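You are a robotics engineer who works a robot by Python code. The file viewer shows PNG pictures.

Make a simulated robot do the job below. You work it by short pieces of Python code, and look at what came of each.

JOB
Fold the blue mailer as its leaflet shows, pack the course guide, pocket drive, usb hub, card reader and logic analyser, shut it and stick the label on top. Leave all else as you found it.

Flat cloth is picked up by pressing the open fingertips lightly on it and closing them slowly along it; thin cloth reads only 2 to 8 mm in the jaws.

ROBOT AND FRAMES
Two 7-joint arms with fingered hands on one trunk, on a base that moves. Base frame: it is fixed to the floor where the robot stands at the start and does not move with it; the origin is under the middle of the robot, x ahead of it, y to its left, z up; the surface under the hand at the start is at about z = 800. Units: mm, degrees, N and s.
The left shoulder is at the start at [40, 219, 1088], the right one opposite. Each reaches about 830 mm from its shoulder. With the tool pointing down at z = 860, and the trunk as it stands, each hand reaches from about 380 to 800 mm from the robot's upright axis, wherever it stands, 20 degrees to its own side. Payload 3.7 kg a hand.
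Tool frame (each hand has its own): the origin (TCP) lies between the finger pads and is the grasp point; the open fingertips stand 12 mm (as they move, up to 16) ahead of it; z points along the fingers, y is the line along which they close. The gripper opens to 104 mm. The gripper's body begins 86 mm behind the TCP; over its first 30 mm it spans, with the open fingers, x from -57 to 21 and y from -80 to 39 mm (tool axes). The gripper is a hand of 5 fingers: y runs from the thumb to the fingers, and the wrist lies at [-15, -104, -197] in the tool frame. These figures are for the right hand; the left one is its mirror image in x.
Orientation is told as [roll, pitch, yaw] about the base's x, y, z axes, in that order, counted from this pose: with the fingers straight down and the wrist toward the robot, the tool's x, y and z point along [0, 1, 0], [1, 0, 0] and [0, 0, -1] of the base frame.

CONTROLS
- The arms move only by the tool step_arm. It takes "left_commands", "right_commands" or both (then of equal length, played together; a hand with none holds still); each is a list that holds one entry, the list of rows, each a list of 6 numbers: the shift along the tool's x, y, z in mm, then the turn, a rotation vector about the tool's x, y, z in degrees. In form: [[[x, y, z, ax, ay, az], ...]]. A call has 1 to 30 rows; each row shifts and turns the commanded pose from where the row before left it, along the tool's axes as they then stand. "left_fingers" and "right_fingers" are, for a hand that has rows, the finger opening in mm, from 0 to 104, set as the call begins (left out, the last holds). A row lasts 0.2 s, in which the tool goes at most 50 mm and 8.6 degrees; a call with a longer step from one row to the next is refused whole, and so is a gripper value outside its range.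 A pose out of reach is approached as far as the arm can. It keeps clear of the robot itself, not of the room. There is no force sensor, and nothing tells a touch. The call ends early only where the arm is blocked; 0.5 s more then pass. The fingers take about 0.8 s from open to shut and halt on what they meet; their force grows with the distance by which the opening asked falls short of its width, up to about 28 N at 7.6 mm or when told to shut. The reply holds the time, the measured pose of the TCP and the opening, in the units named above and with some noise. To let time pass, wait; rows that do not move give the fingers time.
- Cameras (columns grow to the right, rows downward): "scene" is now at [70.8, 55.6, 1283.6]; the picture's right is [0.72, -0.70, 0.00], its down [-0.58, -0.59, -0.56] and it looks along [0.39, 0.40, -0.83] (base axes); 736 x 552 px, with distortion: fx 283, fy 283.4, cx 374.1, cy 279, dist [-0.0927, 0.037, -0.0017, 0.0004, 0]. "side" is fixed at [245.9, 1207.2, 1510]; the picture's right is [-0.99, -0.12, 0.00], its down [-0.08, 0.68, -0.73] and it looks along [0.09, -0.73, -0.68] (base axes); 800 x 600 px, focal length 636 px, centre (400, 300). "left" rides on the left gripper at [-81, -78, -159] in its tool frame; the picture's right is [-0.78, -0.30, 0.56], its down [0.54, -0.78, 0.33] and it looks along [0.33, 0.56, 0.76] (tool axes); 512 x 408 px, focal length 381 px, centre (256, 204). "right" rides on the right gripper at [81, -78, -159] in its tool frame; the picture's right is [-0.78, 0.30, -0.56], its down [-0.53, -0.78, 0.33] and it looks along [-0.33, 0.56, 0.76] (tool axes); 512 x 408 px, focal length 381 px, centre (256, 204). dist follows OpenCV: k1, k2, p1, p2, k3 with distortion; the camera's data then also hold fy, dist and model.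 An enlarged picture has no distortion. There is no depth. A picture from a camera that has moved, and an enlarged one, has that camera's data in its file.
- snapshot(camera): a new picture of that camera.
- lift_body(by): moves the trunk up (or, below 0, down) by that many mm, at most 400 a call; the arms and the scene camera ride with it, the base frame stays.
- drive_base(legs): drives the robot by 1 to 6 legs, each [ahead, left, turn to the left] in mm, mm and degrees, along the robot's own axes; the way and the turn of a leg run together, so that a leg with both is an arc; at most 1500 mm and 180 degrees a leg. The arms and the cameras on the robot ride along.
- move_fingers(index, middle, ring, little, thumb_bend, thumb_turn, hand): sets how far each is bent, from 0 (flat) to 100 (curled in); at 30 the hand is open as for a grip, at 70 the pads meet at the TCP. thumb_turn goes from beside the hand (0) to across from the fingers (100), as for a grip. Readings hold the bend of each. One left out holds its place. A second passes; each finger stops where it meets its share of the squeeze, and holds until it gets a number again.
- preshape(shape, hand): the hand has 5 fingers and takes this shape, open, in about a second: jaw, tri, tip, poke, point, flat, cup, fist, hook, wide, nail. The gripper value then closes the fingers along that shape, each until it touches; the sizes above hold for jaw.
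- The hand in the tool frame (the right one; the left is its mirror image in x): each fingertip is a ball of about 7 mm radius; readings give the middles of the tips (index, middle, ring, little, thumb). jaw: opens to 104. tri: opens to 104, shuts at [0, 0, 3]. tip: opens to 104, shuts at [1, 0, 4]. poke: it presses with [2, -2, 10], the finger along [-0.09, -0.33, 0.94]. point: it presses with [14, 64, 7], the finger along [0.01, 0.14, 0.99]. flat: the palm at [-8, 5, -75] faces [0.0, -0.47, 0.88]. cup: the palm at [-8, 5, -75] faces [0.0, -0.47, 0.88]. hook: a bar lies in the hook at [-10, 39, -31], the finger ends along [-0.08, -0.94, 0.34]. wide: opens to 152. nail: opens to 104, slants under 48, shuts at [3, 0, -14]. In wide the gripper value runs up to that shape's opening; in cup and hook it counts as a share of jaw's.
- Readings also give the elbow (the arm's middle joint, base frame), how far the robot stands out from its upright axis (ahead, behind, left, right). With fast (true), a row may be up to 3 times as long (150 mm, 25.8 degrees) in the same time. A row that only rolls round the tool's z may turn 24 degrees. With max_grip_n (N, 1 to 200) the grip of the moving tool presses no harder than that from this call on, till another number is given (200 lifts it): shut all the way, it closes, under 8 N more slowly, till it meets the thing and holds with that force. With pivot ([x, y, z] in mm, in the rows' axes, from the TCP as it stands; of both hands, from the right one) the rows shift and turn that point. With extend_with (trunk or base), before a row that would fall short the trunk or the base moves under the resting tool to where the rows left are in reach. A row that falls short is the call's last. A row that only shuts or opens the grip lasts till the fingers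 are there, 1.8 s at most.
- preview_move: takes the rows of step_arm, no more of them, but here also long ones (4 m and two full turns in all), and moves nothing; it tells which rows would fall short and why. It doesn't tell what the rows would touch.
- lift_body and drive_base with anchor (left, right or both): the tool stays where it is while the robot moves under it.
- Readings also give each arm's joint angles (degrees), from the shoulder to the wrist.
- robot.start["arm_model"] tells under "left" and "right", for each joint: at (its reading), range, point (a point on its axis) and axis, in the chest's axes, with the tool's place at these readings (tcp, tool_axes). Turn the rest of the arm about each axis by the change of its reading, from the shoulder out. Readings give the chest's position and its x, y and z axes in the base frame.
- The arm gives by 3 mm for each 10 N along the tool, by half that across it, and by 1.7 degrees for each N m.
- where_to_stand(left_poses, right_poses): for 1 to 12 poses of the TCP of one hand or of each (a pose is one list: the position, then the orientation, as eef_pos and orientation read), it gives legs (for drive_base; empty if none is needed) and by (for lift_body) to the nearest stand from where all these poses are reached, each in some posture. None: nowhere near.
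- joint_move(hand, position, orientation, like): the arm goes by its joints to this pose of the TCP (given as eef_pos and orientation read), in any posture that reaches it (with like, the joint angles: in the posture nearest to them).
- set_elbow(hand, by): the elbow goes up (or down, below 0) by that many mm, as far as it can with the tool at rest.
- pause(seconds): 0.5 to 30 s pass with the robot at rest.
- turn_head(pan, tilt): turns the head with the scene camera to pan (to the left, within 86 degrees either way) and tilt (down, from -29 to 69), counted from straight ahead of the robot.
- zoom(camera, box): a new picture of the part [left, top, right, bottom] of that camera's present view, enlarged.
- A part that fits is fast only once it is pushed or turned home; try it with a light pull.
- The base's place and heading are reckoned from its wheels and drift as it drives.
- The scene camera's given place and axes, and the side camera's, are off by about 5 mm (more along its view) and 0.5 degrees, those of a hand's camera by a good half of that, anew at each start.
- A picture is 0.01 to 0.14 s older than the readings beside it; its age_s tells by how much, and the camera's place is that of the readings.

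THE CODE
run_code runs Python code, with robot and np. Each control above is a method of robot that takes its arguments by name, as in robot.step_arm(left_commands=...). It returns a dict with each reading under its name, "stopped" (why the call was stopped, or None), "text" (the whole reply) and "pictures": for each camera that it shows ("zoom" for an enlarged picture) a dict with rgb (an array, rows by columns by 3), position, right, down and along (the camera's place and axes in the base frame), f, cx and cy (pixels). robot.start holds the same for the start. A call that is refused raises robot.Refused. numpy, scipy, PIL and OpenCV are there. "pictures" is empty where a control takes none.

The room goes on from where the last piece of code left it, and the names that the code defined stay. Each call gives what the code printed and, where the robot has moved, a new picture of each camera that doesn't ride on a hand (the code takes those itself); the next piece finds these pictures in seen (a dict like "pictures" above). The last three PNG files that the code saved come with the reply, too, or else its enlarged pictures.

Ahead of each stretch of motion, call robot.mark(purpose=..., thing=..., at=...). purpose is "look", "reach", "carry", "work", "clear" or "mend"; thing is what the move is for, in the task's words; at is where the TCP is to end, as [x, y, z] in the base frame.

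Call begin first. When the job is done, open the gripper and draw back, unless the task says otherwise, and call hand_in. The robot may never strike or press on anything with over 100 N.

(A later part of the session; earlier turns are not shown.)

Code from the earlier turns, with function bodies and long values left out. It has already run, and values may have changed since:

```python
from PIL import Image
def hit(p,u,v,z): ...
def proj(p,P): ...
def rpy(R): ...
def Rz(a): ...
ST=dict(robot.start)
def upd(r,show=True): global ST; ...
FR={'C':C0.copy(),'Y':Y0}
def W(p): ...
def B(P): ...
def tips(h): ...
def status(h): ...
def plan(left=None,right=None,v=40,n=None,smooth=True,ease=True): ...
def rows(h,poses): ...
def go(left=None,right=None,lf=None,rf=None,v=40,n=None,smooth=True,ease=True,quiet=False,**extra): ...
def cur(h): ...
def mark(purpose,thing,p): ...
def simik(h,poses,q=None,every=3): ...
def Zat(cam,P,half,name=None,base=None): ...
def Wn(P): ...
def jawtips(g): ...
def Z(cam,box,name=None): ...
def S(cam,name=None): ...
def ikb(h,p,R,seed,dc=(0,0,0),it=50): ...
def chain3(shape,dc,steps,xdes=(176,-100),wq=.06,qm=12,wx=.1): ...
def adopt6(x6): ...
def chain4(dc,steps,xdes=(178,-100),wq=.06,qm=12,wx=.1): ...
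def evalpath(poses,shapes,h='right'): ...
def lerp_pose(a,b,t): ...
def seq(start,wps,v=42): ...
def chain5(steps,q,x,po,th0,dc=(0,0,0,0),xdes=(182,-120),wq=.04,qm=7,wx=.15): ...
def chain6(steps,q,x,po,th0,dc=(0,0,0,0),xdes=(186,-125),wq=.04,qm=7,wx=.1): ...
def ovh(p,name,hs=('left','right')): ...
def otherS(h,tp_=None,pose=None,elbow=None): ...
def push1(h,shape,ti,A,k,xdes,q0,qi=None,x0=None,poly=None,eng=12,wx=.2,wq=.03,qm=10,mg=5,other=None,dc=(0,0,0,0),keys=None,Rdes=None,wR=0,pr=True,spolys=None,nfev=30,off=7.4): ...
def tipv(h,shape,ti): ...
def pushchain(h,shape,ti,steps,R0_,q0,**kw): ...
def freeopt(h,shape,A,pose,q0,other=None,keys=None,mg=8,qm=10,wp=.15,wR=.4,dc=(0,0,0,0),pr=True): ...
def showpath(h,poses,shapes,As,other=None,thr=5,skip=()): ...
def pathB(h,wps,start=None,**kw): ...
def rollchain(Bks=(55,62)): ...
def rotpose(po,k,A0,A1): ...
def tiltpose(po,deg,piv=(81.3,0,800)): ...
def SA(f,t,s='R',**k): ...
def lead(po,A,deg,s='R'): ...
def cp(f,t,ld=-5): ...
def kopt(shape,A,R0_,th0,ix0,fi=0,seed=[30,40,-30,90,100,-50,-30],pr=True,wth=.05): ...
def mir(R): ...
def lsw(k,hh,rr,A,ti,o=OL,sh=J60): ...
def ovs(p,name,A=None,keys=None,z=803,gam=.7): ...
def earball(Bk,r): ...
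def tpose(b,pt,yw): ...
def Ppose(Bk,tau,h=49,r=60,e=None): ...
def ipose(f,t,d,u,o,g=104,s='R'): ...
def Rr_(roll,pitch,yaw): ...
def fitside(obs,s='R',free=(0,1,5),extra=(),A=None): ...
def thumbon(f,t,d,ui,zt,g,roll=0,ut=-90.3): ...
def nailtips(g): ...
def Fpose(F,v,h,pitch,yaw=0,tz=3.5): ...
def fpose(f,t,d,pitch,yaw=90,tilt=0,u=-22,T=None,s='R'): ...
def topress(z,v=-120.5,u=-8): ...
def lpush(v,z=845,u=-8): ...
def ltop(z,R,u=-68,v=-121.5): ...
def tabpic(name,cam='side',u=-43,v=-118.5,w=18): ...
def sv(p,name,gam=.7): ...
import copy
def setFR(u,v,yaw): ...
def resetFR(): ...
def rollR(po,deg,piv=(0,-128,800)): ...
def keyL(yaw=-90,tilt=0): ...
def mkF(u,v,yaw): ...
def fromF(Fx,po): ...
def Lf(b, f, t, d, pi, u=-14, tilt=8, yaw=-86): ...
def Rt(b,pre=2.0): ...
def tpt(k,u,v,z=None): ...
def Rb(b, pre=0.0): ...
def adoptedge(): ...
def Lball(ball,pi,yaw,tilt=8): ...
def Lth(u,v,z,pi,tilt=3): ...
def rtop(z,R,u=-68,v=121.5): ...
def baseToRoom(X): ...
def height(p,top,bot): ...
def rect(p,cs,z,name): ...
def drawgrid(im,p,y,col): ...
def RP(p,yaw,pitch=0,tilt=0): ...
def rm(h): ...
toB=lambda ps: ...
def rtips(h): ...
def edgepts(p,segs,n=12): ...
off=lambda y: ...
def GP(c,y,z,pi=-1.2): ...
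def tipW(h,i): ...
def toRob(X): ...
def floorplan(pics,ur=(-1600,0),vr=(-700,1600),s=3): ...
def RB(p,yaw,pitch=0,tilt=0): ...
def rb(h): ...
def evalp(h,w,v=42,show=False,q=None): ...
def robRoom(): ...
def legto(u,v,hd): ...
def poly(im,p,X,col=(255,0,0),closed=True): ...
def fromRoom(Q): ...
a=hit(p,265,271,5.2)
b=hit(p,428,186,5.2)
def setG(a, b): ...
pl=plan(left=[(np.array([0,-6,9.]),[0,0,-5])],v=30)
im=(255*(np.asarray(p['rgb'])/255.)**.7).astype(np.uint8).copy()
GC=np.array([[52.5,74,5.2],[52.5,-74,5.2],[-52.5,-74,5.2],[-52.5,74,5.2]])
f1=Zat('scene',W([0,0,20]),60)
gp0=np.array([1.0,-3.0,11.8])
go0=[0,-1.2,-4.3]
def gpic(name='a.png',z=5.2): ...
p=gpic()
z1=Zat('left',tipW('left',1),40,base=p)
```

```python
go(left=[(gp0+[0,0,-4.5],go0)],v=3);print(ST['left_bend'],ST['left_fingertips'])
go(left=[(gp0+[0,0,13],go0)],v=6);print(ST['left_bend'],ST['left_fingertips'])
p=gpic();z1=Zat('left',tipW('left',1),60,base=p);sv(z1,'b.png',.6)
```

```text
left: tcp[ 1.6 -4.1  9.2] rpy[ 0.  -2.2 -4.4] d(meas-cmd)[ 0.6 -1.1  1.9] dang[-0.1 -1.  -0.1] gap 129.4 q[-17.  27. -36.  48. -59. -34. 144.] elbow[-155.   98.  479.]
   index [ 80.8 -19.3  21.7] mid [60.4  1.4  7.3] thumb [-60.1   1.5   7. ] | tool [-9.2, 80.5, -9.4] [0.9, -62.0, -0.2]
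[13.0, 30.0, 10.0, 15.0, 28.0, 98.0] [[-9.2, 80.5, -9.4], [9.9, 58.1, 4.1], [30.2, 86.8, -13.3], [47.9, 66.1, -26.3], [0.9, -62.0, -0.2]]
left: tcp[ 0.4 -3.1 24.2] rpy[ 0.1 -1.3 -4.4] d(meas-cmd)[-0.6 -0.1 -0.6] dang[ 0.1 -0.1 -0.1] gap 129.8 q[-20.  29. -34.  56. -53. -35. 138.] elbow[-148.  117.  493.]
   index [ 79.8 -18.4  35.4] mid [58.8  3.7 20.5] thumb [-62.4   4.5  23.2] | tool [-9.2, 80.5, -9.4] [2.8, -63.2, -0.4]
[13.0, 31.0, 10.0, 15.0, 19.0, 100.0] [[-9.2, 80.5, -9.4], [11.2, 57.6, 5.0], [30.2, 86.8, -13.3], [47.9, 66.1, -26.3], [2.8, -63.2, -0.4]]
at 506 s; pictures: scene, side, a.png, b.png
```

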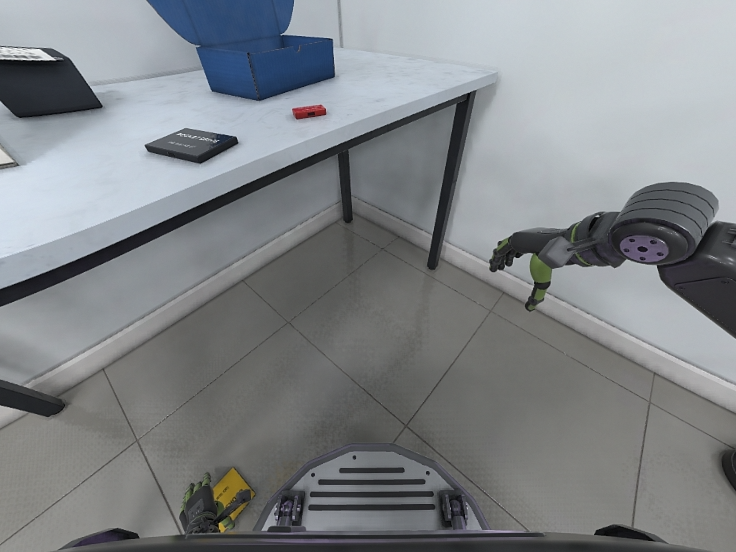

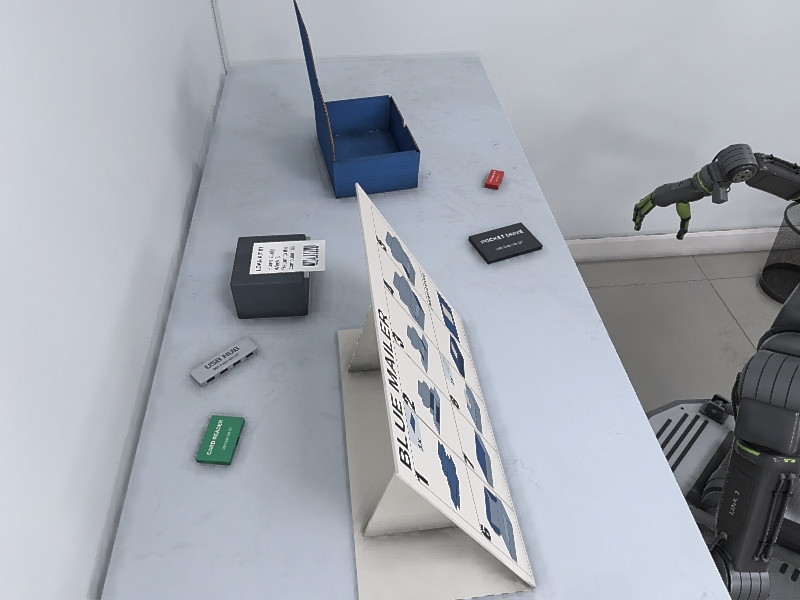

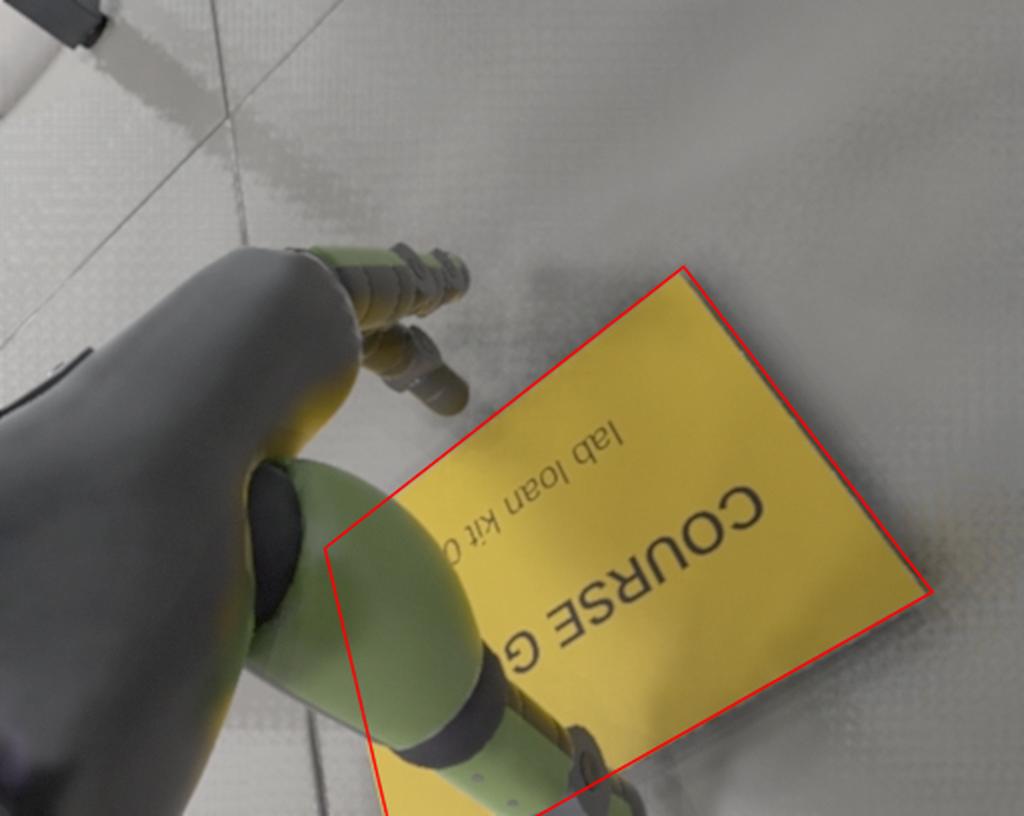

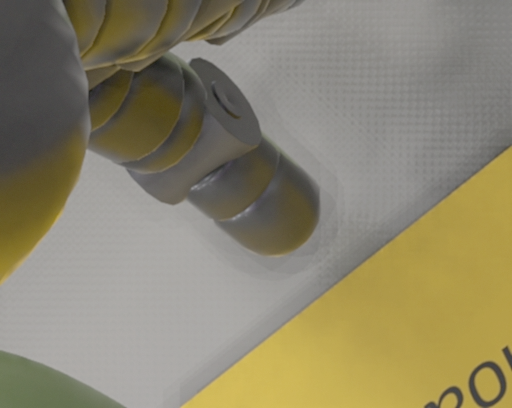

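```python
r=upd(robot.move_fingers(hand='left',middle=26,thumb_bend=26));print(ST['left_bend'],ST['left_fingertips'])
gp0=np.array([0.3,-4.0,12.3]);go0=[0,-1.2,-4.6]
go(left=[(gp0,go0)],v=7,max_grip_n=14)
r=upd(robot.move_fingers(hand='left',middle=42,thumb_bend=42));status('left');print(ST['left_bend'],ST['left_fingertips'])
r=upd(robot.pause(seconds=1.));status('left');print(ST['left_bend'],ST['left_fingertips'])
p=gpic();z1=Zat('left',tipW('left',1),40,base=p);sv(z1,'b.png',.6)
```

```text
[13.0, 26.0, 10.0, 15.0, 25.0, 97.0] [[-9.2, 80.5, -9.4], [11.3, 66.6, 3.0], [30.2, 86.8, -13.3], [47.9, 66.1, -26.3], [-1.2, -63.4, -0.3]]
left: tcp[ 1.1 -5.  12.6] rpy[ 0.1 -1.4 -4.8] d(meas-cmd)[ 0.8 -1.   0.3] dang[ 0.1 -0.2 -0.2] gap 132.2 q[-17.  27. -35.  50. -57. -33. 142.] elbow[-150.  106.  484.]
   index [ 82.7 -20.8  25.6] mid [68.4  0.8 11.2] thumb [-62.2  -0.9  11.3] | tool [-9.0, 83.0, -11.0] [-1.2, -63.4, -0.3]
left: tcp[ 1.9 -2.2 11.6] rpy[ 0.1 -1.4 -4.8] d(meas-cmd)[ 1.6  1.8 -0.7] dang[ 0.1 -0.2 -0.2] gap 132.2 q[-17.  27. -35.  50. -57. -33. 142.] elbow[-149.  104.  484.]
   index [ 83.6 -18.   24.6] mid [46.6  5.   7.9] thumb [-61.9  -1.   10.6] | tool [-9.0, 83.0, -11.0] [-4.1, -63.7, -0.6]
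[11.0, 41.0, 10.0, 14.0, 5.0, 100.0] [[-9.0, 83.0, -11.0], [10.9, 43.8, 4.8], [30.2, 86.8, -13.3], [49.0, 68.3, -26.7], [-4.1, -63.7, -0.6]]
left: tcp[ 1.8 -2.2 11.7] rpy[ 0.  -1.2 -4.8] d(meas-cmd)[ 1.5  1.8 -0.6] dang[-0.  -0.  -0.2] gap 132.2 q[-18.  28. -35.  50. -57. -33. 142.] elbow[-148.  107.  483.]
   index [ 83.5 -18.   24.4] mid [46.1  2.9  8. ] thumb [-62.9  -1.5  11.5] | tool [-9.0, 83.0, -11.0] [-4.7, -64.5, -1.2]
[11.0, 42.0, 10.0, 13.0, 5.0, 98.0] [[-9.0, 83.0, -11.0], [8.7, 43.6, 4.6], [30.2, 86.8, -13.3], [49.0, 68.3, -26.7], [-4.7, -64.5, -1.2]]
at 510 s; pictures: scene, side, a.png, b.png
```

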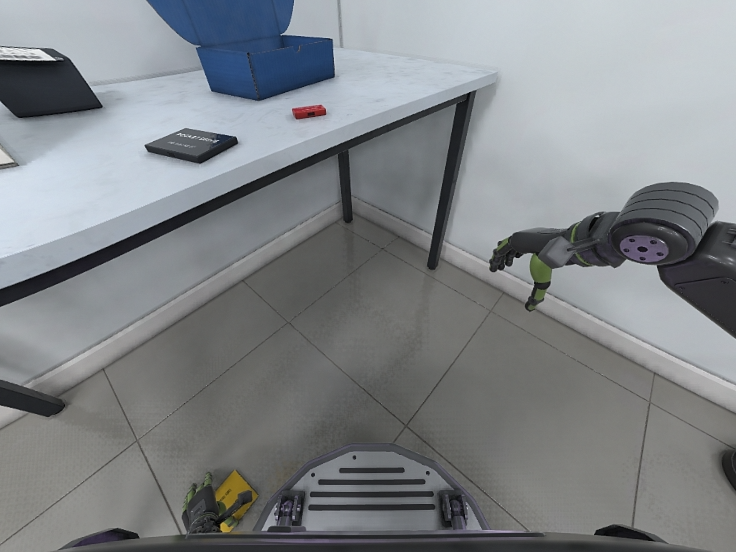

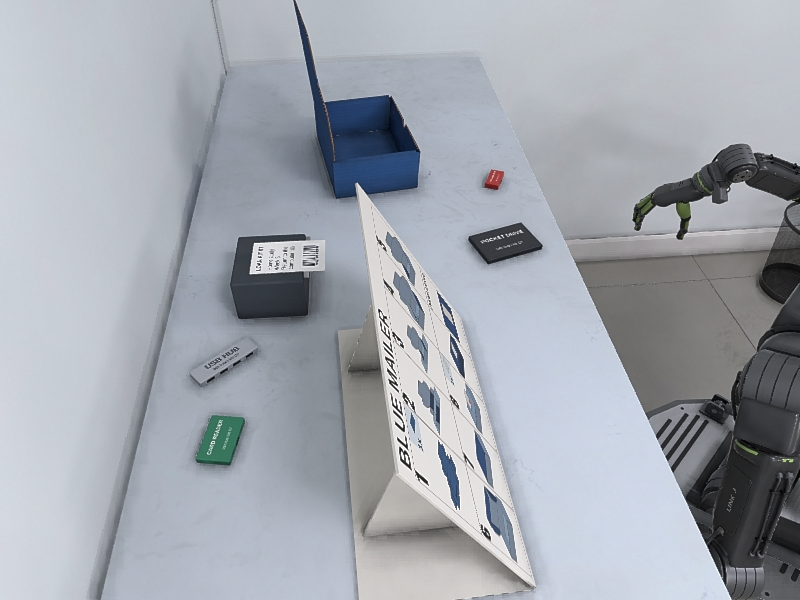

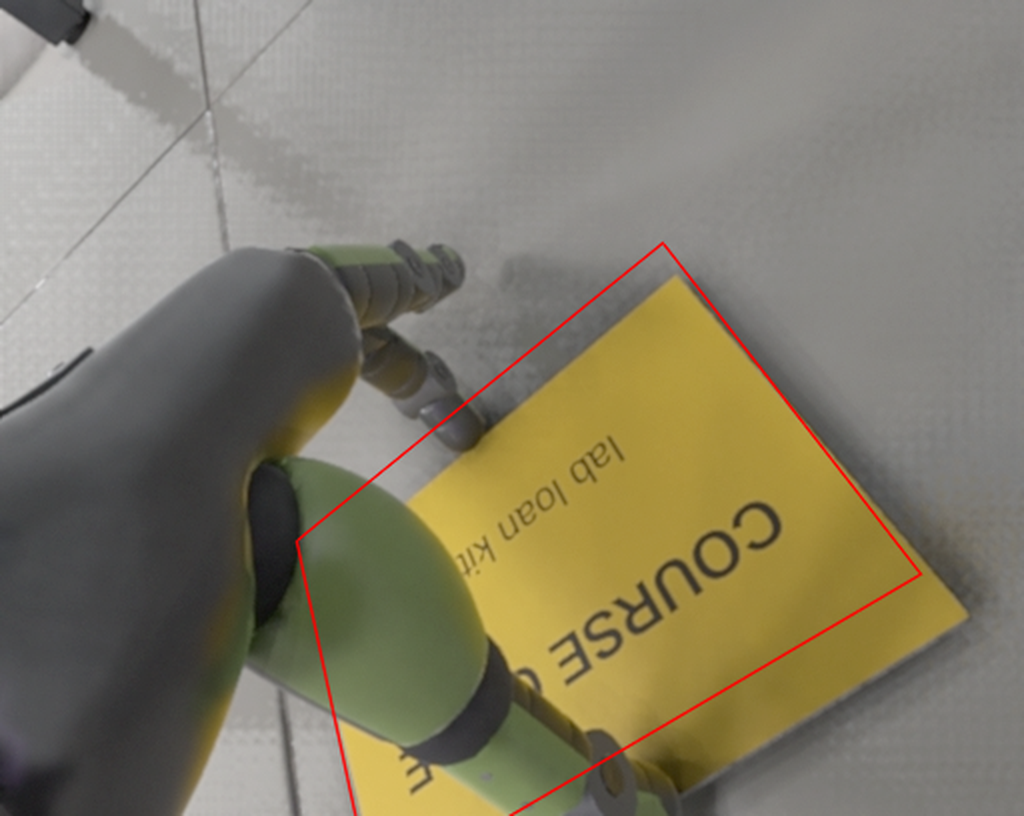

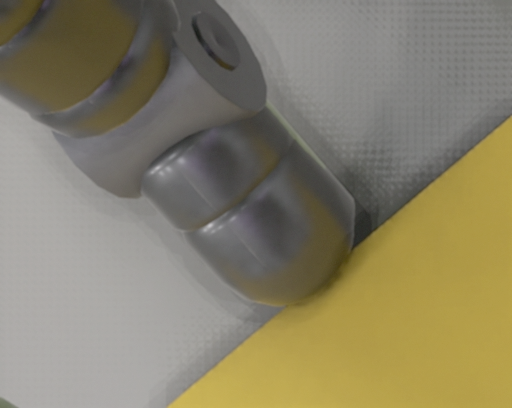

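```python
z1=Zat('left',tipW('left',4)+[0,0,25],110);sv(z1,'a.png',.55)
z2=Zat('scene',tipW('left',4)+[0,0,15],22);sv(z2,'b.png',.55)
print(ST['text'][:3000])
```

```text
time_s: 510.1
left_eef_pos: [-41.3, 628.5, 11.7]
left_orientation: [0.0, -1.2, 10.4]
left_finger_gap: 132.2
left_shape: fingers
left_bend: [11.0, 42.0, 10.0, 13.0, 5.0, 98.0]
left_fingertips: [[-9.0, 83.0, -11.0], [8.7, 43.6, 4.6], [30.2, 86.8, -13.3], [49.0, 68.3, -26.7], [-4.7, -64.5, -1.2]]
left_joint angles: [-17.5, 27.5, -35.0, 50.2, -56.8, -33.3, 142.0]
left_elbow: [-214.1, 694.3, 482.7]
right_eef_pos: [-221.9, -61.1, 604.4]
right_orientation: [0.2, -0.3, -18.8]
right_finger_gap: 78.2
right_shape: jaw
right_bend: [40.0, 39.0, 40.0, 40.0, 41.0, 99.0]
right_fingertips: [[5.7, 46.7, 4.8], [-11.6, 46.6, 3.9], [-27.3, 46.8, -0.7], [-43.4, 49.3, -15.4], [0.2, -47.4, 2.1]]
right_joint angles: [49.7, 65.8, -34.3, 129.0, 67.5, -82.6, 33.6]
right_elbow: [-585.9, -108.0, 683.8]
trunk travel left (down, up): [0.0, 471.0]
robot x, y, heading: [-409.9, 388.0, -37.3]
stands out: [496.0, 480.0, 507.0, 581.0]
chest position: [-409.4, 388.9, 761.7]
chest axes: [[0.7953, -0.6062, 0.0014], [0.6062, 0.7953, 0.0005], [-0.0014, 0.0004, 1.0]]
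head pan, tilt: [0.0, 47.9]
at 510 s; pictures: a.png, b.png
```

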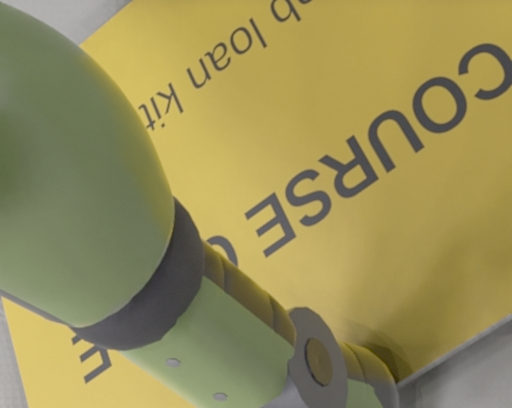

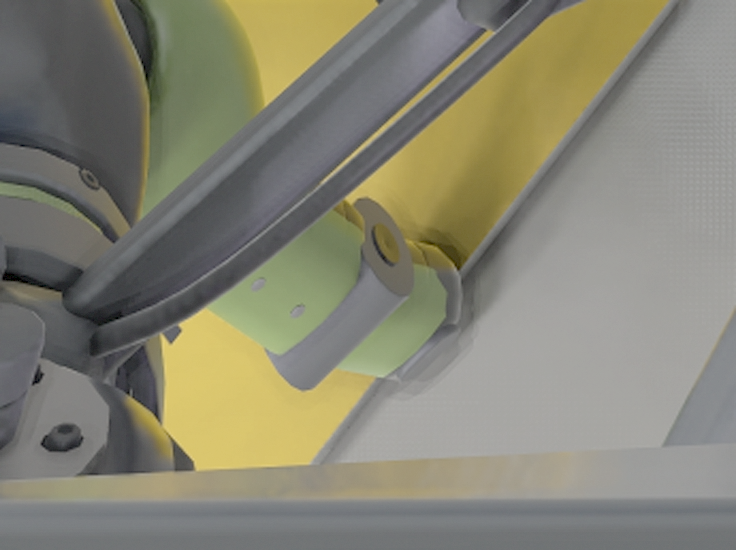

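```python
import inspect
status('left');print(tips('left'));print(ST)
p=gpic('a.png')
p=S('scene');sv(p,'b.png')
p=Zat('scene',W([0,0,5]),50);sv(p,'c.png')
```

```text
left: tcp[ 1.8 -2.2 11.7] rpy[ 0.  -1.2 -4.8] d(meas-cmd)[ 1.5  1.8 -0.6] dang[-0.  -0.  -0.2] gap 132.2 q[-18.  28. -35.  50. -57. -33. 142.] elbow[-148.  107.  483.]
   index [ 83.5 -18.   24.4] mid [46.1  2.9  8. ] thumb [-62.9  -1.5  11.5] | tool [-9.0, 83.0, -11.0] [-4.7, -64.5, -1.2]
[[ 83.5 -18.   24.4]
 [ 46.1   2.9   8. ]
 [ 90.5  20.8  26.8]
 [ 73.4  41.1  39.8]
 [-62.9  -1.5  11.5]]
{'stopped': None, 'text': 'time_s: 510.1\nleft_eef_pos: [-41.3, 628.5, 11.7]\nleft_orientation: [0.0, -1.2, 10.4]\nleft_finger_gap: 132.2\nleft_shape: fingers\nleft_bend: [11.0, 42.0, 10.0, 13.0, 5.0, 98.0]\nleft_fingertips: [[-9.0, 83.0, -11.0], [8.7, 43.6, 4.6], [30.2, 86.8, -13.3], [49.0, 68.3, -26.7], [-4.7, -64.5, -1.2]]\nleft_joint angles: [-17.5, 27.5, -35.0, 50.2, -56.8, -33.3, 142.0]\nleft_elbow: [-214.1, 694.3, 482.7]\nright_eef_pos: [-221.9, -61.1, 604.4]\nright_orientation: [0.2, -0.3, -18.8]\nright_finger_gap: 78.2\nright_shape: jaw\nright_bend: [40.0, 39.0, 40.0, 40.0, 41.0, 99.0]\nright_fingertips: [[5.7, 46.7, 4.8], [-11.6, 46.6, 3.9], [-27.3, 46.8, -0.7], [-43.4, 49.3, -15.4], [0.2, -47.4, 2.1]]\nright_joint angles: [49.7, 65.8, -34.3, 129.0, 67.5, -82.6, 33.6]\nright_elbow: [-585.9, -108.0, 683.8]\ntrunk travel left (down, up): [0.0, 471.0]\nrobot x, y, heading: [-409.9, 388.0, -37.3]\nstands out: [496.0, 480.0, 507.0, 581.0]\nchest position: [-409.4, 388.9, 761.7]\nchest axes: [[0.7953, -0.6062, 0.0014], [0.6062, 0.7953, 0.0005], [-0.0014, 0.0004, 1.0]]\nhead pan, tilt: [0.0, 47.9]', 'time_s': 510.1, 'left_eef_pos': [-41.3, 628.5, 11.7], 'left_orientation': [0.0, -1.2, 10.4], 'left_finger_gap': 132.2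, 'left_shape': 'fingers', 'left_bend': [11.0, 42.0, 10.0, 13.0, 5.0, 98.0], 'left_fingertips': [[-9.0, 83.0, -11.0], [8.7, 43.6, 4.6], [30.2, 86.8, -13.3], [49.0, 68.3, -26.7], [-4.7, -64.5, -1.2]], 'left_joint angles': [-17.5, 27.5, -35.0, 50.2, -56.8, -33.3, 142.0], 'left_elbow': [-214.1, 694.3, 482.7], 'right_eef_pos': [-221.9, -61.1, 604.4], 'right_orientation': [0.2, -0.3, -18.8], 'right_finger_gap': 78.2, 'right_shape': 'jaw', 'right_bend': [40.0, 39.0, 40.0, 40.0, 41.0, 99.0], 'right_fingertips': [[5.7, 46.7, 4.8], [-11.6, 46.6, 3.9], [-27.3, 46.8, -0.7], [-43.4, 49.3, -15.4], [0.2, -47.4, 2.1]], 'right_joint angles': [49.7, 65.8, -34.3, 129.0, 67.5, -82.6, 33.6], 'right_elbow': [-585.9, -108.0, 683.8], 'trunk travel left (down, up)': [0.0, 471.0], 'robot x, y, heading': [-409.9, 388.0, -37.3], 'stands out': [496.0, 480.0, 507.0, 581.0], 'chest position': [-409.4, 388.9, 761.7], 'chest axes': [[0.7953, -0.6062, 0.0014], [0.6062, 0.7953, 0.0005], [-0.0014, 0.0004, 1.0]], 'head pan, tilt': [0.0, 47.9]}
at 510 s; pictures: a.png, b.png, c.png
```

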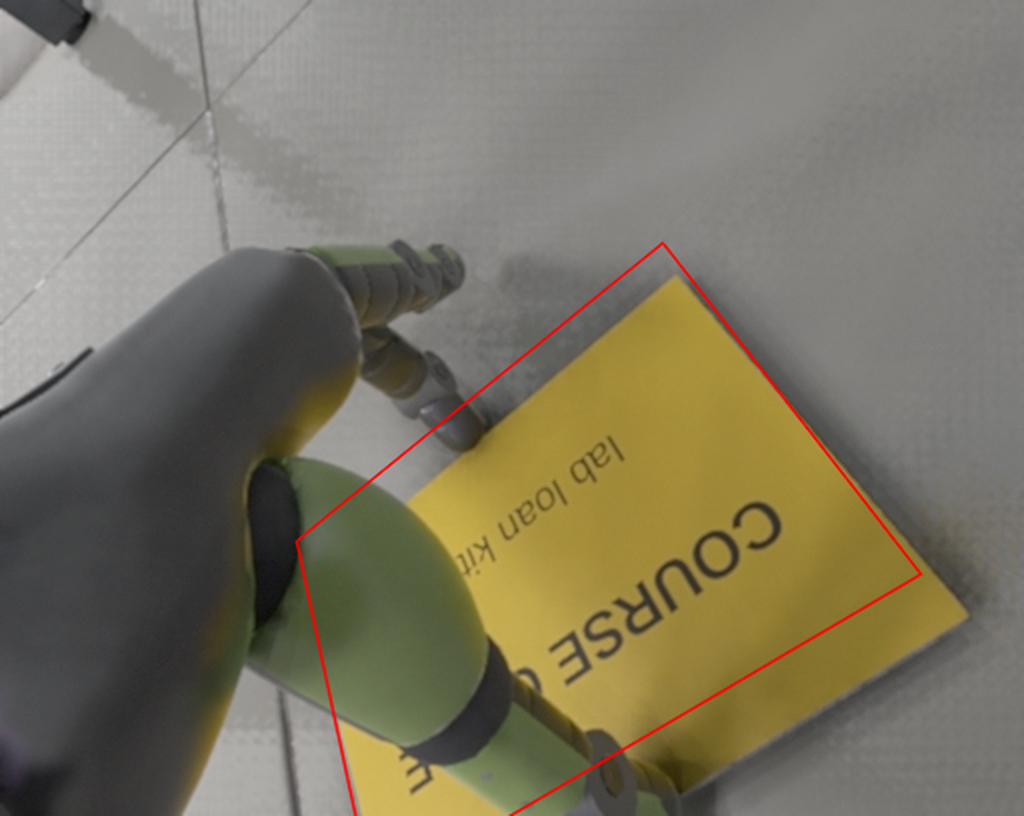

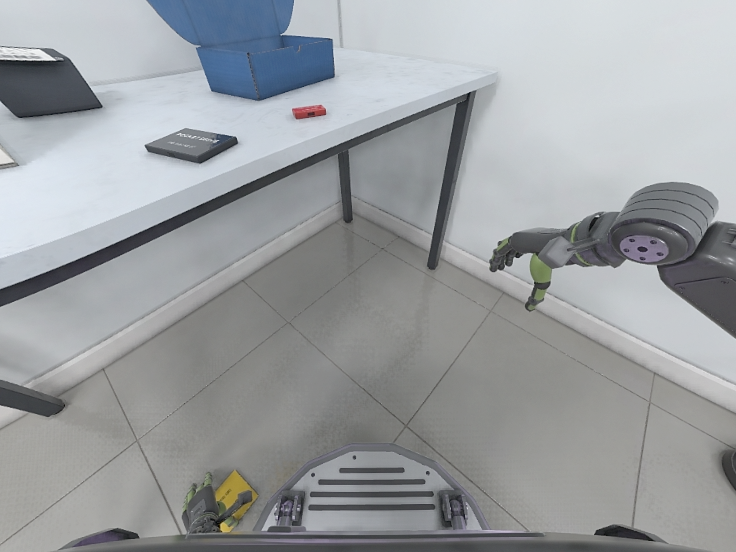

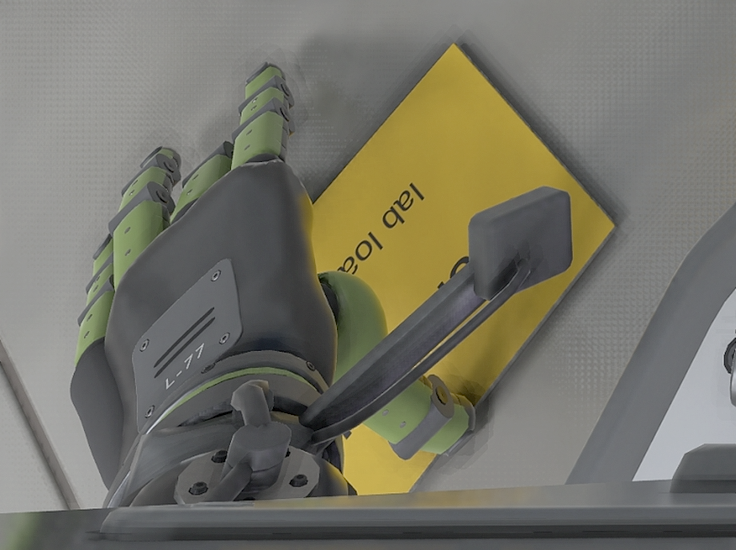

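```python
print(GC)
p=S('left')
pa=Z('left',[300,110,380,174]);sv(pa,'a.png')
pb=Z('left',[432,275,512,339]);sv(pb,'b.png')
pc=Z('left',[180,170,280,250]);sv(pc,'c.png')
print(np.asarray(pa['rgb']).shape)
```

```text
[[ 52.5  74.    5.2]
 [ 52.5 -74.    5.2]
 [-52.5 -74.    5.2]
 [-52.5  74.    5.2]]
(408, 512, 3)
at 510 s; pictures: a.png, b.png, c.png
```

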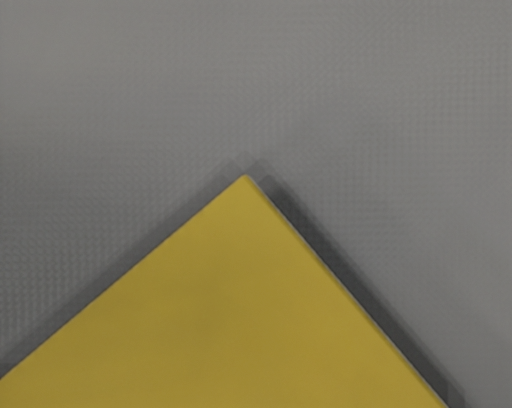

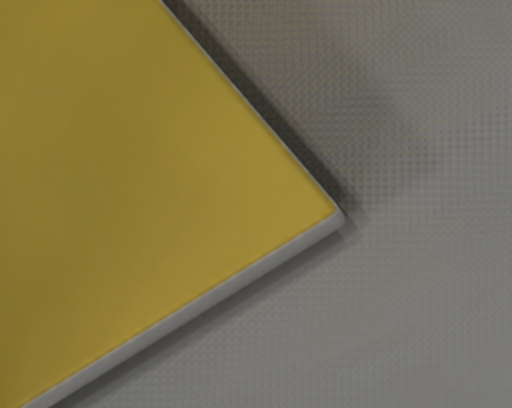

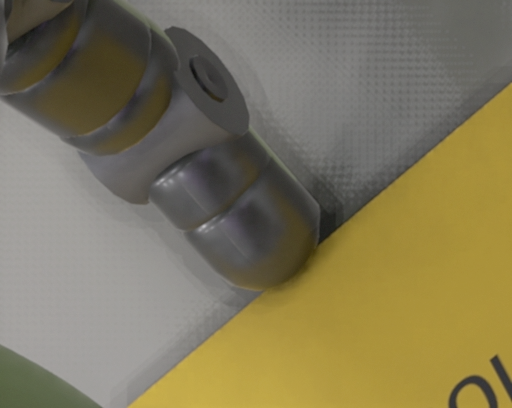

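```python
fr=B(hit(pa,246,173,5.2));nr=B(hit(pb,340,210,5.2));e1=B(hit(pc,130,407,5.2));e2=B(hit(pc,511,85,5.2));n2=B(hit(pb,18,407,5.2))
print(fr,nr,e1,e2,n2,np.linalg.norm(fr-nr))
print(np.degrees(np.arctan2(*(fr-nr)[[1,0]])),np.degrees(np.arctan2(*(e1-fr)[[1,0]]))-90)
```

```text
[ 40.5 -72.    5.2] [-62.9 -76.3   5.2] [36.3 27.5  5.2] [ 38.7 -31.3   5.2] [-63.7 -55.2   5.2] 103.46502048170358
2.3937124781576906 2.4198463286205794
at 510 s; pictures: none, as the robot has not moved
```

```python
FR['C']=W([-14.2,-0.3,0]);FR['Y']+=2.4
mark('mend','course guide',[1,-3,14])
r=upd(robot.move_fingers(hand='left',middle=25));print(ST['left_bend'],ST['left_fingertips'])
print(cur('left')[0],rpy(cur('left')[1]))
go(left=[([12,-3.5,17],[0,-1.8,-6.5]),([0.5,-3.5,15],[0,-2.4,-6])],v=8);print(tips('left'),ST['left_bend'],ST['left_fingertips'])
p=gpic('a.png')
p=Zat('scene',W([0,0,5]),50);sv(p,'c.png')
```

```text
[11.0, 27.0, 10.0, 7.0, 10.0, 100.0] [[-9.0, 83.0, -11.0], [10.0, 65.7, 3.4], [30.2, 86.8, -13.3], [49.2, 71.8, -31.5], [-8.4, -64.9, -0.5]]
[14.3 -4.3 12.3] [ 0.  -1.2 -7. ]
left: tcp[ 0.6 -4.1 13.5] rpy[-0.1 -2.3 -6.4] d(meas-cmd)[ 0.1 -0.6 -1.5] dang[-0.1  0.1 -0.4] gap 132.2 q[-19.  26. -35.  52. -58. -36. 143.] elbow[-141.  113.  485.]
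   index [ 81.6 -22.1  27.8] mid [68.3 -0.9 13.2] thumb [-62.4  -2.   11.3] | tool [-9.0, 83.0, -11.0] [-4.9, -62.9, -0.3]
[[ 81.6 -22.1  27.8]
 [ 68.3  -0.9  13.2]
 [ 89.7  16.4  30.2]
 [ 76.1  37.1  47.8]
 [-62.4  -2.   11.3]] [10.0, 25.0, 10.0, 6.0, 12.0, 100.0] [[-9.0, 83.0, -11.0], [10.7, 66.8, 3.0], [30.2, 86.8, -13.3], [49.2, 71.8, -31.5], [-4.9, -62.9, -0.3]]
at 512 s; pictures: scene, side, a.png, c.png
```

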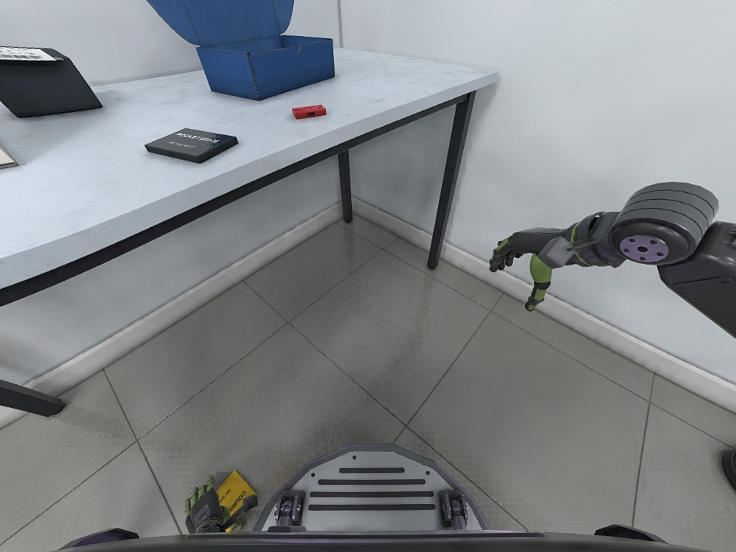

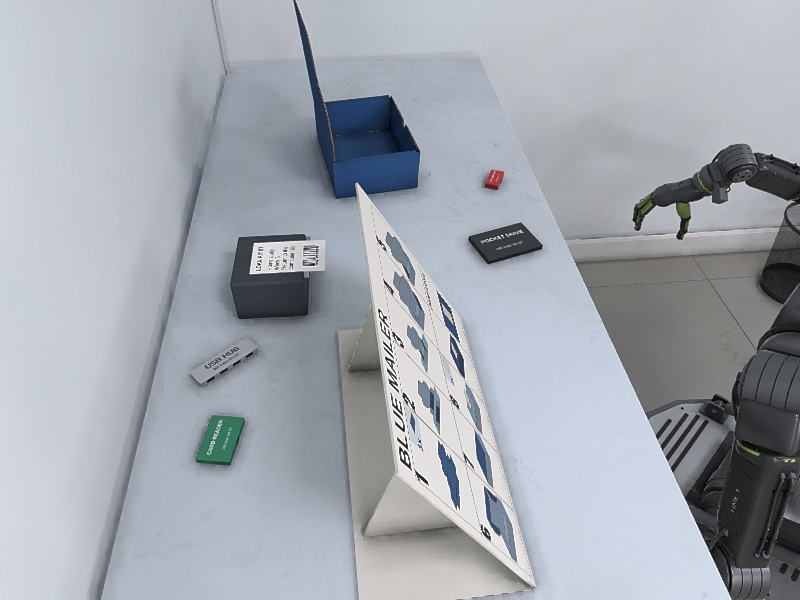

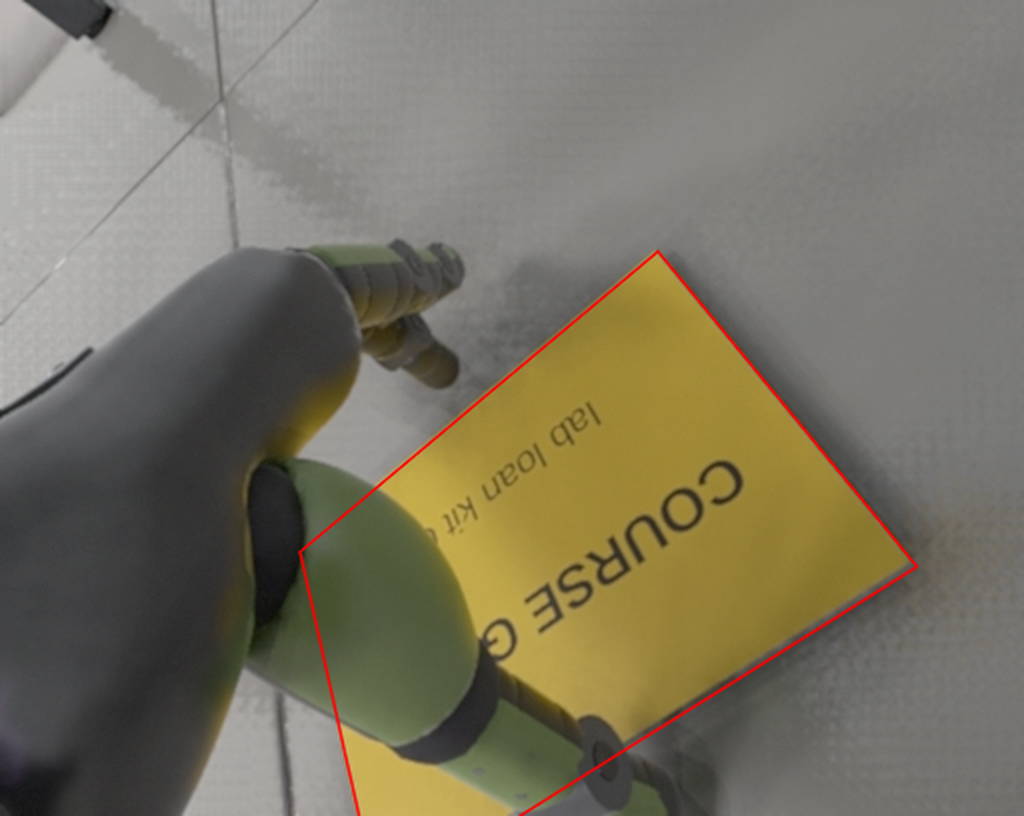

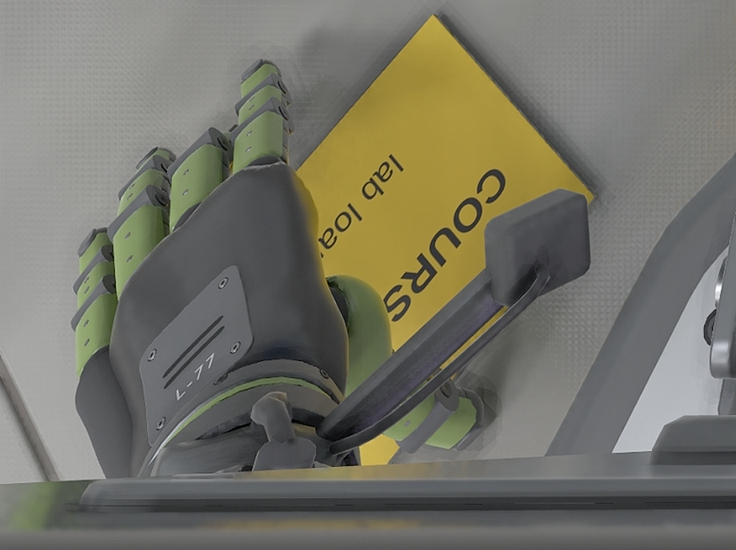

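```python
r=upd(robot.move_fingers(hand='left',thumb_bend=27,thumb_turn=100));print(ST['left_bend'],ST['left_fingertips']);status('left')
p=S('left');pz=Z('left',[230,300,370,408]);sv(pz,'a.png',.6)
p=Zat('scene',tipW('left',4),14);sv(p,'c.png',.6)
```

```text
[10.0, 25.0, 10.0, 6.0, 16.0, 100.0] [[-8.9, 84.1, -11.5], [11.0, 68.0, 3.2], [30.2, 86.8, -13.3], [49.2, 71.8, -31.5], [-0.4, -61.8, 0.0]]
left: tcp[ 1.1 -4.  13.5] rpy[-0.1 -2.3 -6.4] d(meas-cmd)[ 0.6 -0.5 -1.5] dang[-0.1  0.1 -0.4] gap 131.2 q[-19.  26. -35.  52. -58. -36. 143.] elbow[-141.  113.  485.]
   index [ 83.2 -22.1  28.4] mid [70.  -0.6 13. ] thumb [-60.3   2.4  11. ] | tool [-8.9, 84.1, -11.5] [-0.4, -61.8, 0.0]
at 513 s; pictures: scene, side, a.png, c.png
```

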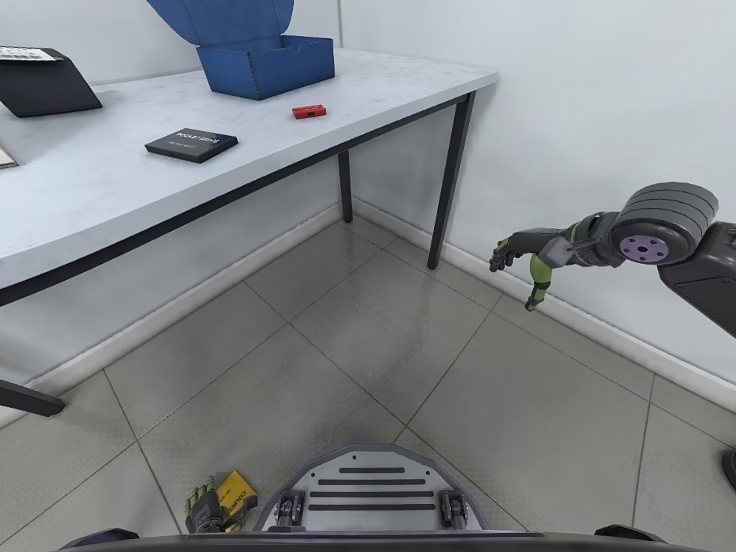

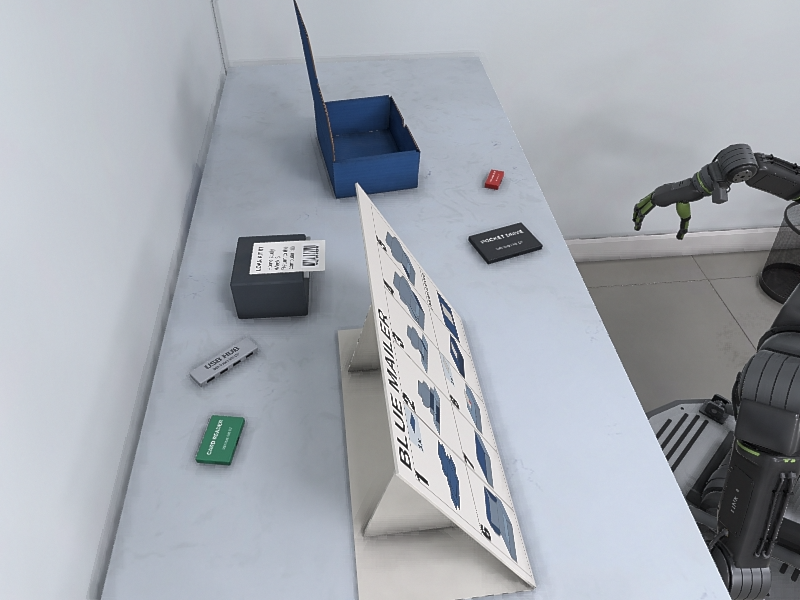

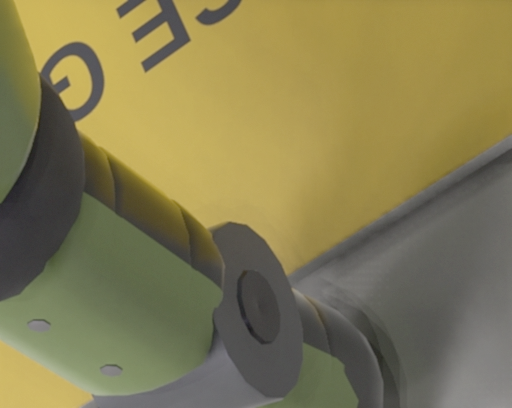

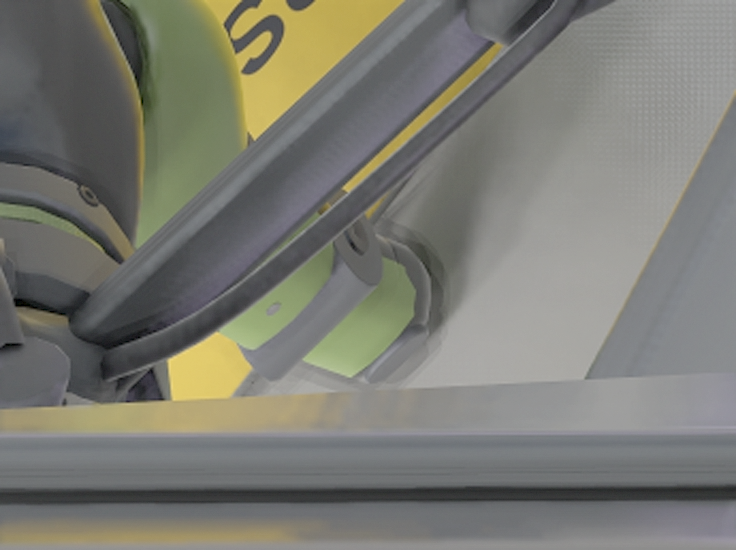

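```python
import cv2
def balls(p,h,name,gam=.6,guide=True,r=7):
    im=(255*(np.asarray(p['rgb'])/255.)**gam).astype(np.uint8).copy()
    if guide: poly(im,p,Wn(GC))
    for i in range(5):
        c=tipW(h,i);u,v=proj(p,c)[0];d=(c-np.array(p['position']))@np.array(p['along'])
        if d>0: cv2.circle(im,(int(round(u)),int(round(v))),int(round(r*p['f']/d)),(0,255,255),1)
        c2=c.copy();c2[2]=0;u,v=proj(p,c2)[0];cv2.circle(im,(int(round(u)),int(round(v))),2,(255,0,255),-1)
    Image.fromarray(im).save(name)
p=Zat('scene',W([0,0,5]),36);balls(p,'left','a.png')
p=Z('left',[150,130,450,408]);balls(p,'left','b.png')
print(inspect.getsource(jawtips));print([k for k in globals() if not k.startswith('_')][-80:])
```

```text
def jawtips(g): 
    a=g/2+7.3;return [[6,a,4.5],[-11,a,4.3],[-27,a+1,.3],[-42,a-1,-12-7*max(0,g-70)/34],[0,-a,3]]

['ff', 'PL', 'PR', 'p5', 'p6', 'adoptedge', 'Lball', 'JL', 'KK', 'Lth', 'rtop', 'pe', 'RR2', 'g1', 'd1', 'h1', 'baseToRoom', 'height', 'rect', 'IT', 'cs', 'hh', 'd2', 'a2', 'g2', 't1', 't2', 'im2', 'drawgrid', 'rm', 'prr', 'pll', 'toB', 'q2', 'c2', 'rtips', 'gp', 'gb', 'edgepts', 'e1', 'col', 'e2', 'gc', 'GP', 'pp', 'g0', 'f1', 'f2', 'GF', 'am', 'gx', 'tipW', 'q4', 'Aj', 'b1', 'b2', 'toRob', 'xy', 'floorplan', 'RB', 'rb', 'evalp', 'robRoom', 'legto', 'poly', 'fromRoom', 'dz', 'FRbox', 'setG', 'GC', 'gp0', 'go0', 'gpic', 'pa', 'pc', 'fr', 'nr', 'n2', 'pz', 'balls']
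at 513 s; pictures: a.png, b.png
```

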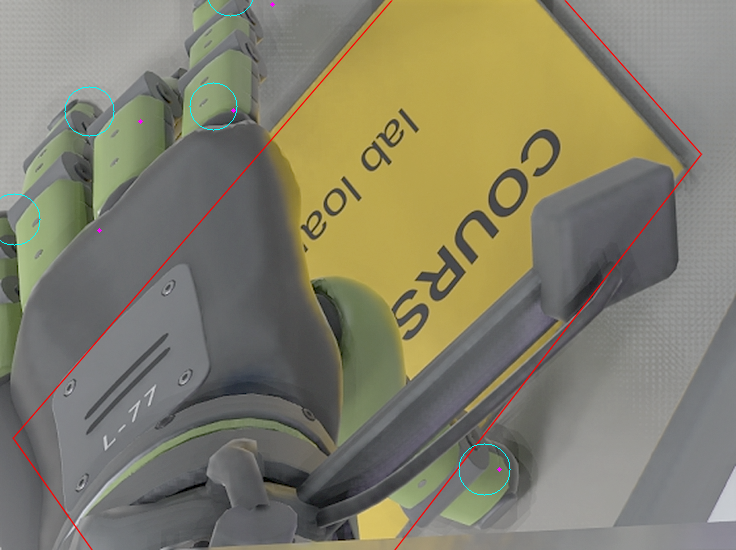

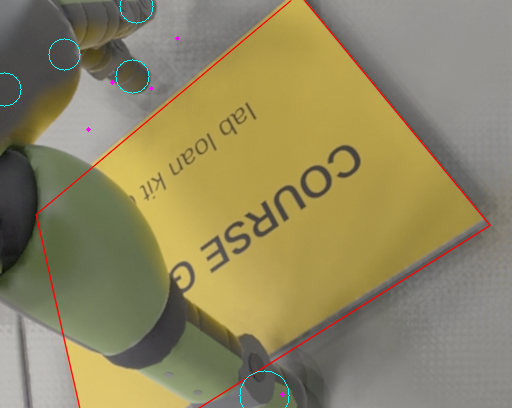

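```python
c=tipW('right',4)
p=Zat('side',c+[0,0,15],30);balls(p,'right','a.png',guide=False)
p=Zat('scene',c+[0,0,15],30);balls(p,'right','b.png',guide=False)
p=Zat('right',c+[0,0,5],80);balls(p,'right','c.png',guide=False)
```

```text
at 513 s; pictures: a.png, b.png, c.png
```

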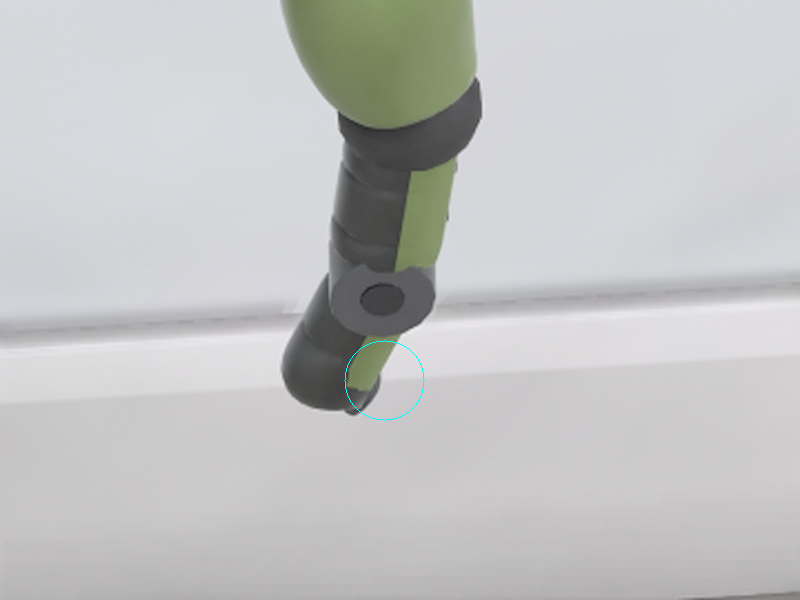

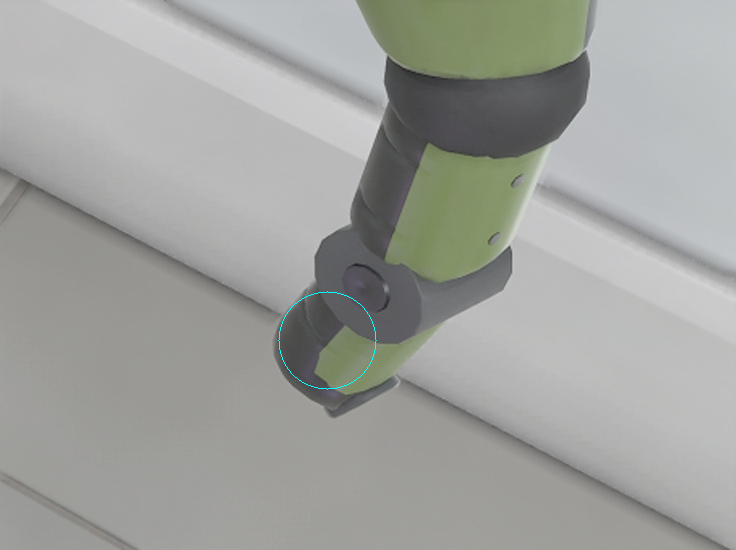

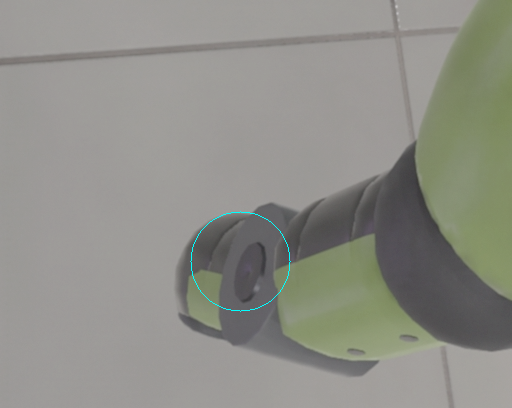

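```python
go(left=[([0.5,-3.5,12.3],[0,-1.3,-6])],v=8);print(tips('left'),ST['left_bend'],ST['left_fingertips'])
```

```text
left: tcp[ 1.3 -4.3 10.4] rpy[ 0.  -1.3 -6.4] d(meas-cmd)[ 0.8 -0.8 -1.9] dang[-0.   0.  -0.4] gap 131.2 q[-18.  26. -35.  51. -57. -35. 142.] elbow[-140.  109.  484.]
   index [ 83.2 -22.3  24.5] mid [70.2 -0.9  8.7] thumb [-60.1   2.1   9. ] | tool [-8.8, 83.7, -12.2] [-0.4, -61.8, 0.0]
[[ 83.2 -22.3  24.5]
 [ 70.2  -0.9   8.7]
 [ 90.6  16.1  25.7]
 [ 77.4  36.7  43.5]
 [-60.1   2.1   9. ]] [10.0, 25.0, 10.0, 6.0, 16.0, 100.0] [[-8.8, 83.7, -12.2], [11.0, 68.0, 3.2], [30.2, 86.8, -13.3], [49.2, 71.8, -31.5], [-0.4, -61.8, 0.0]]
at 514 s; pictures: scene, side
```

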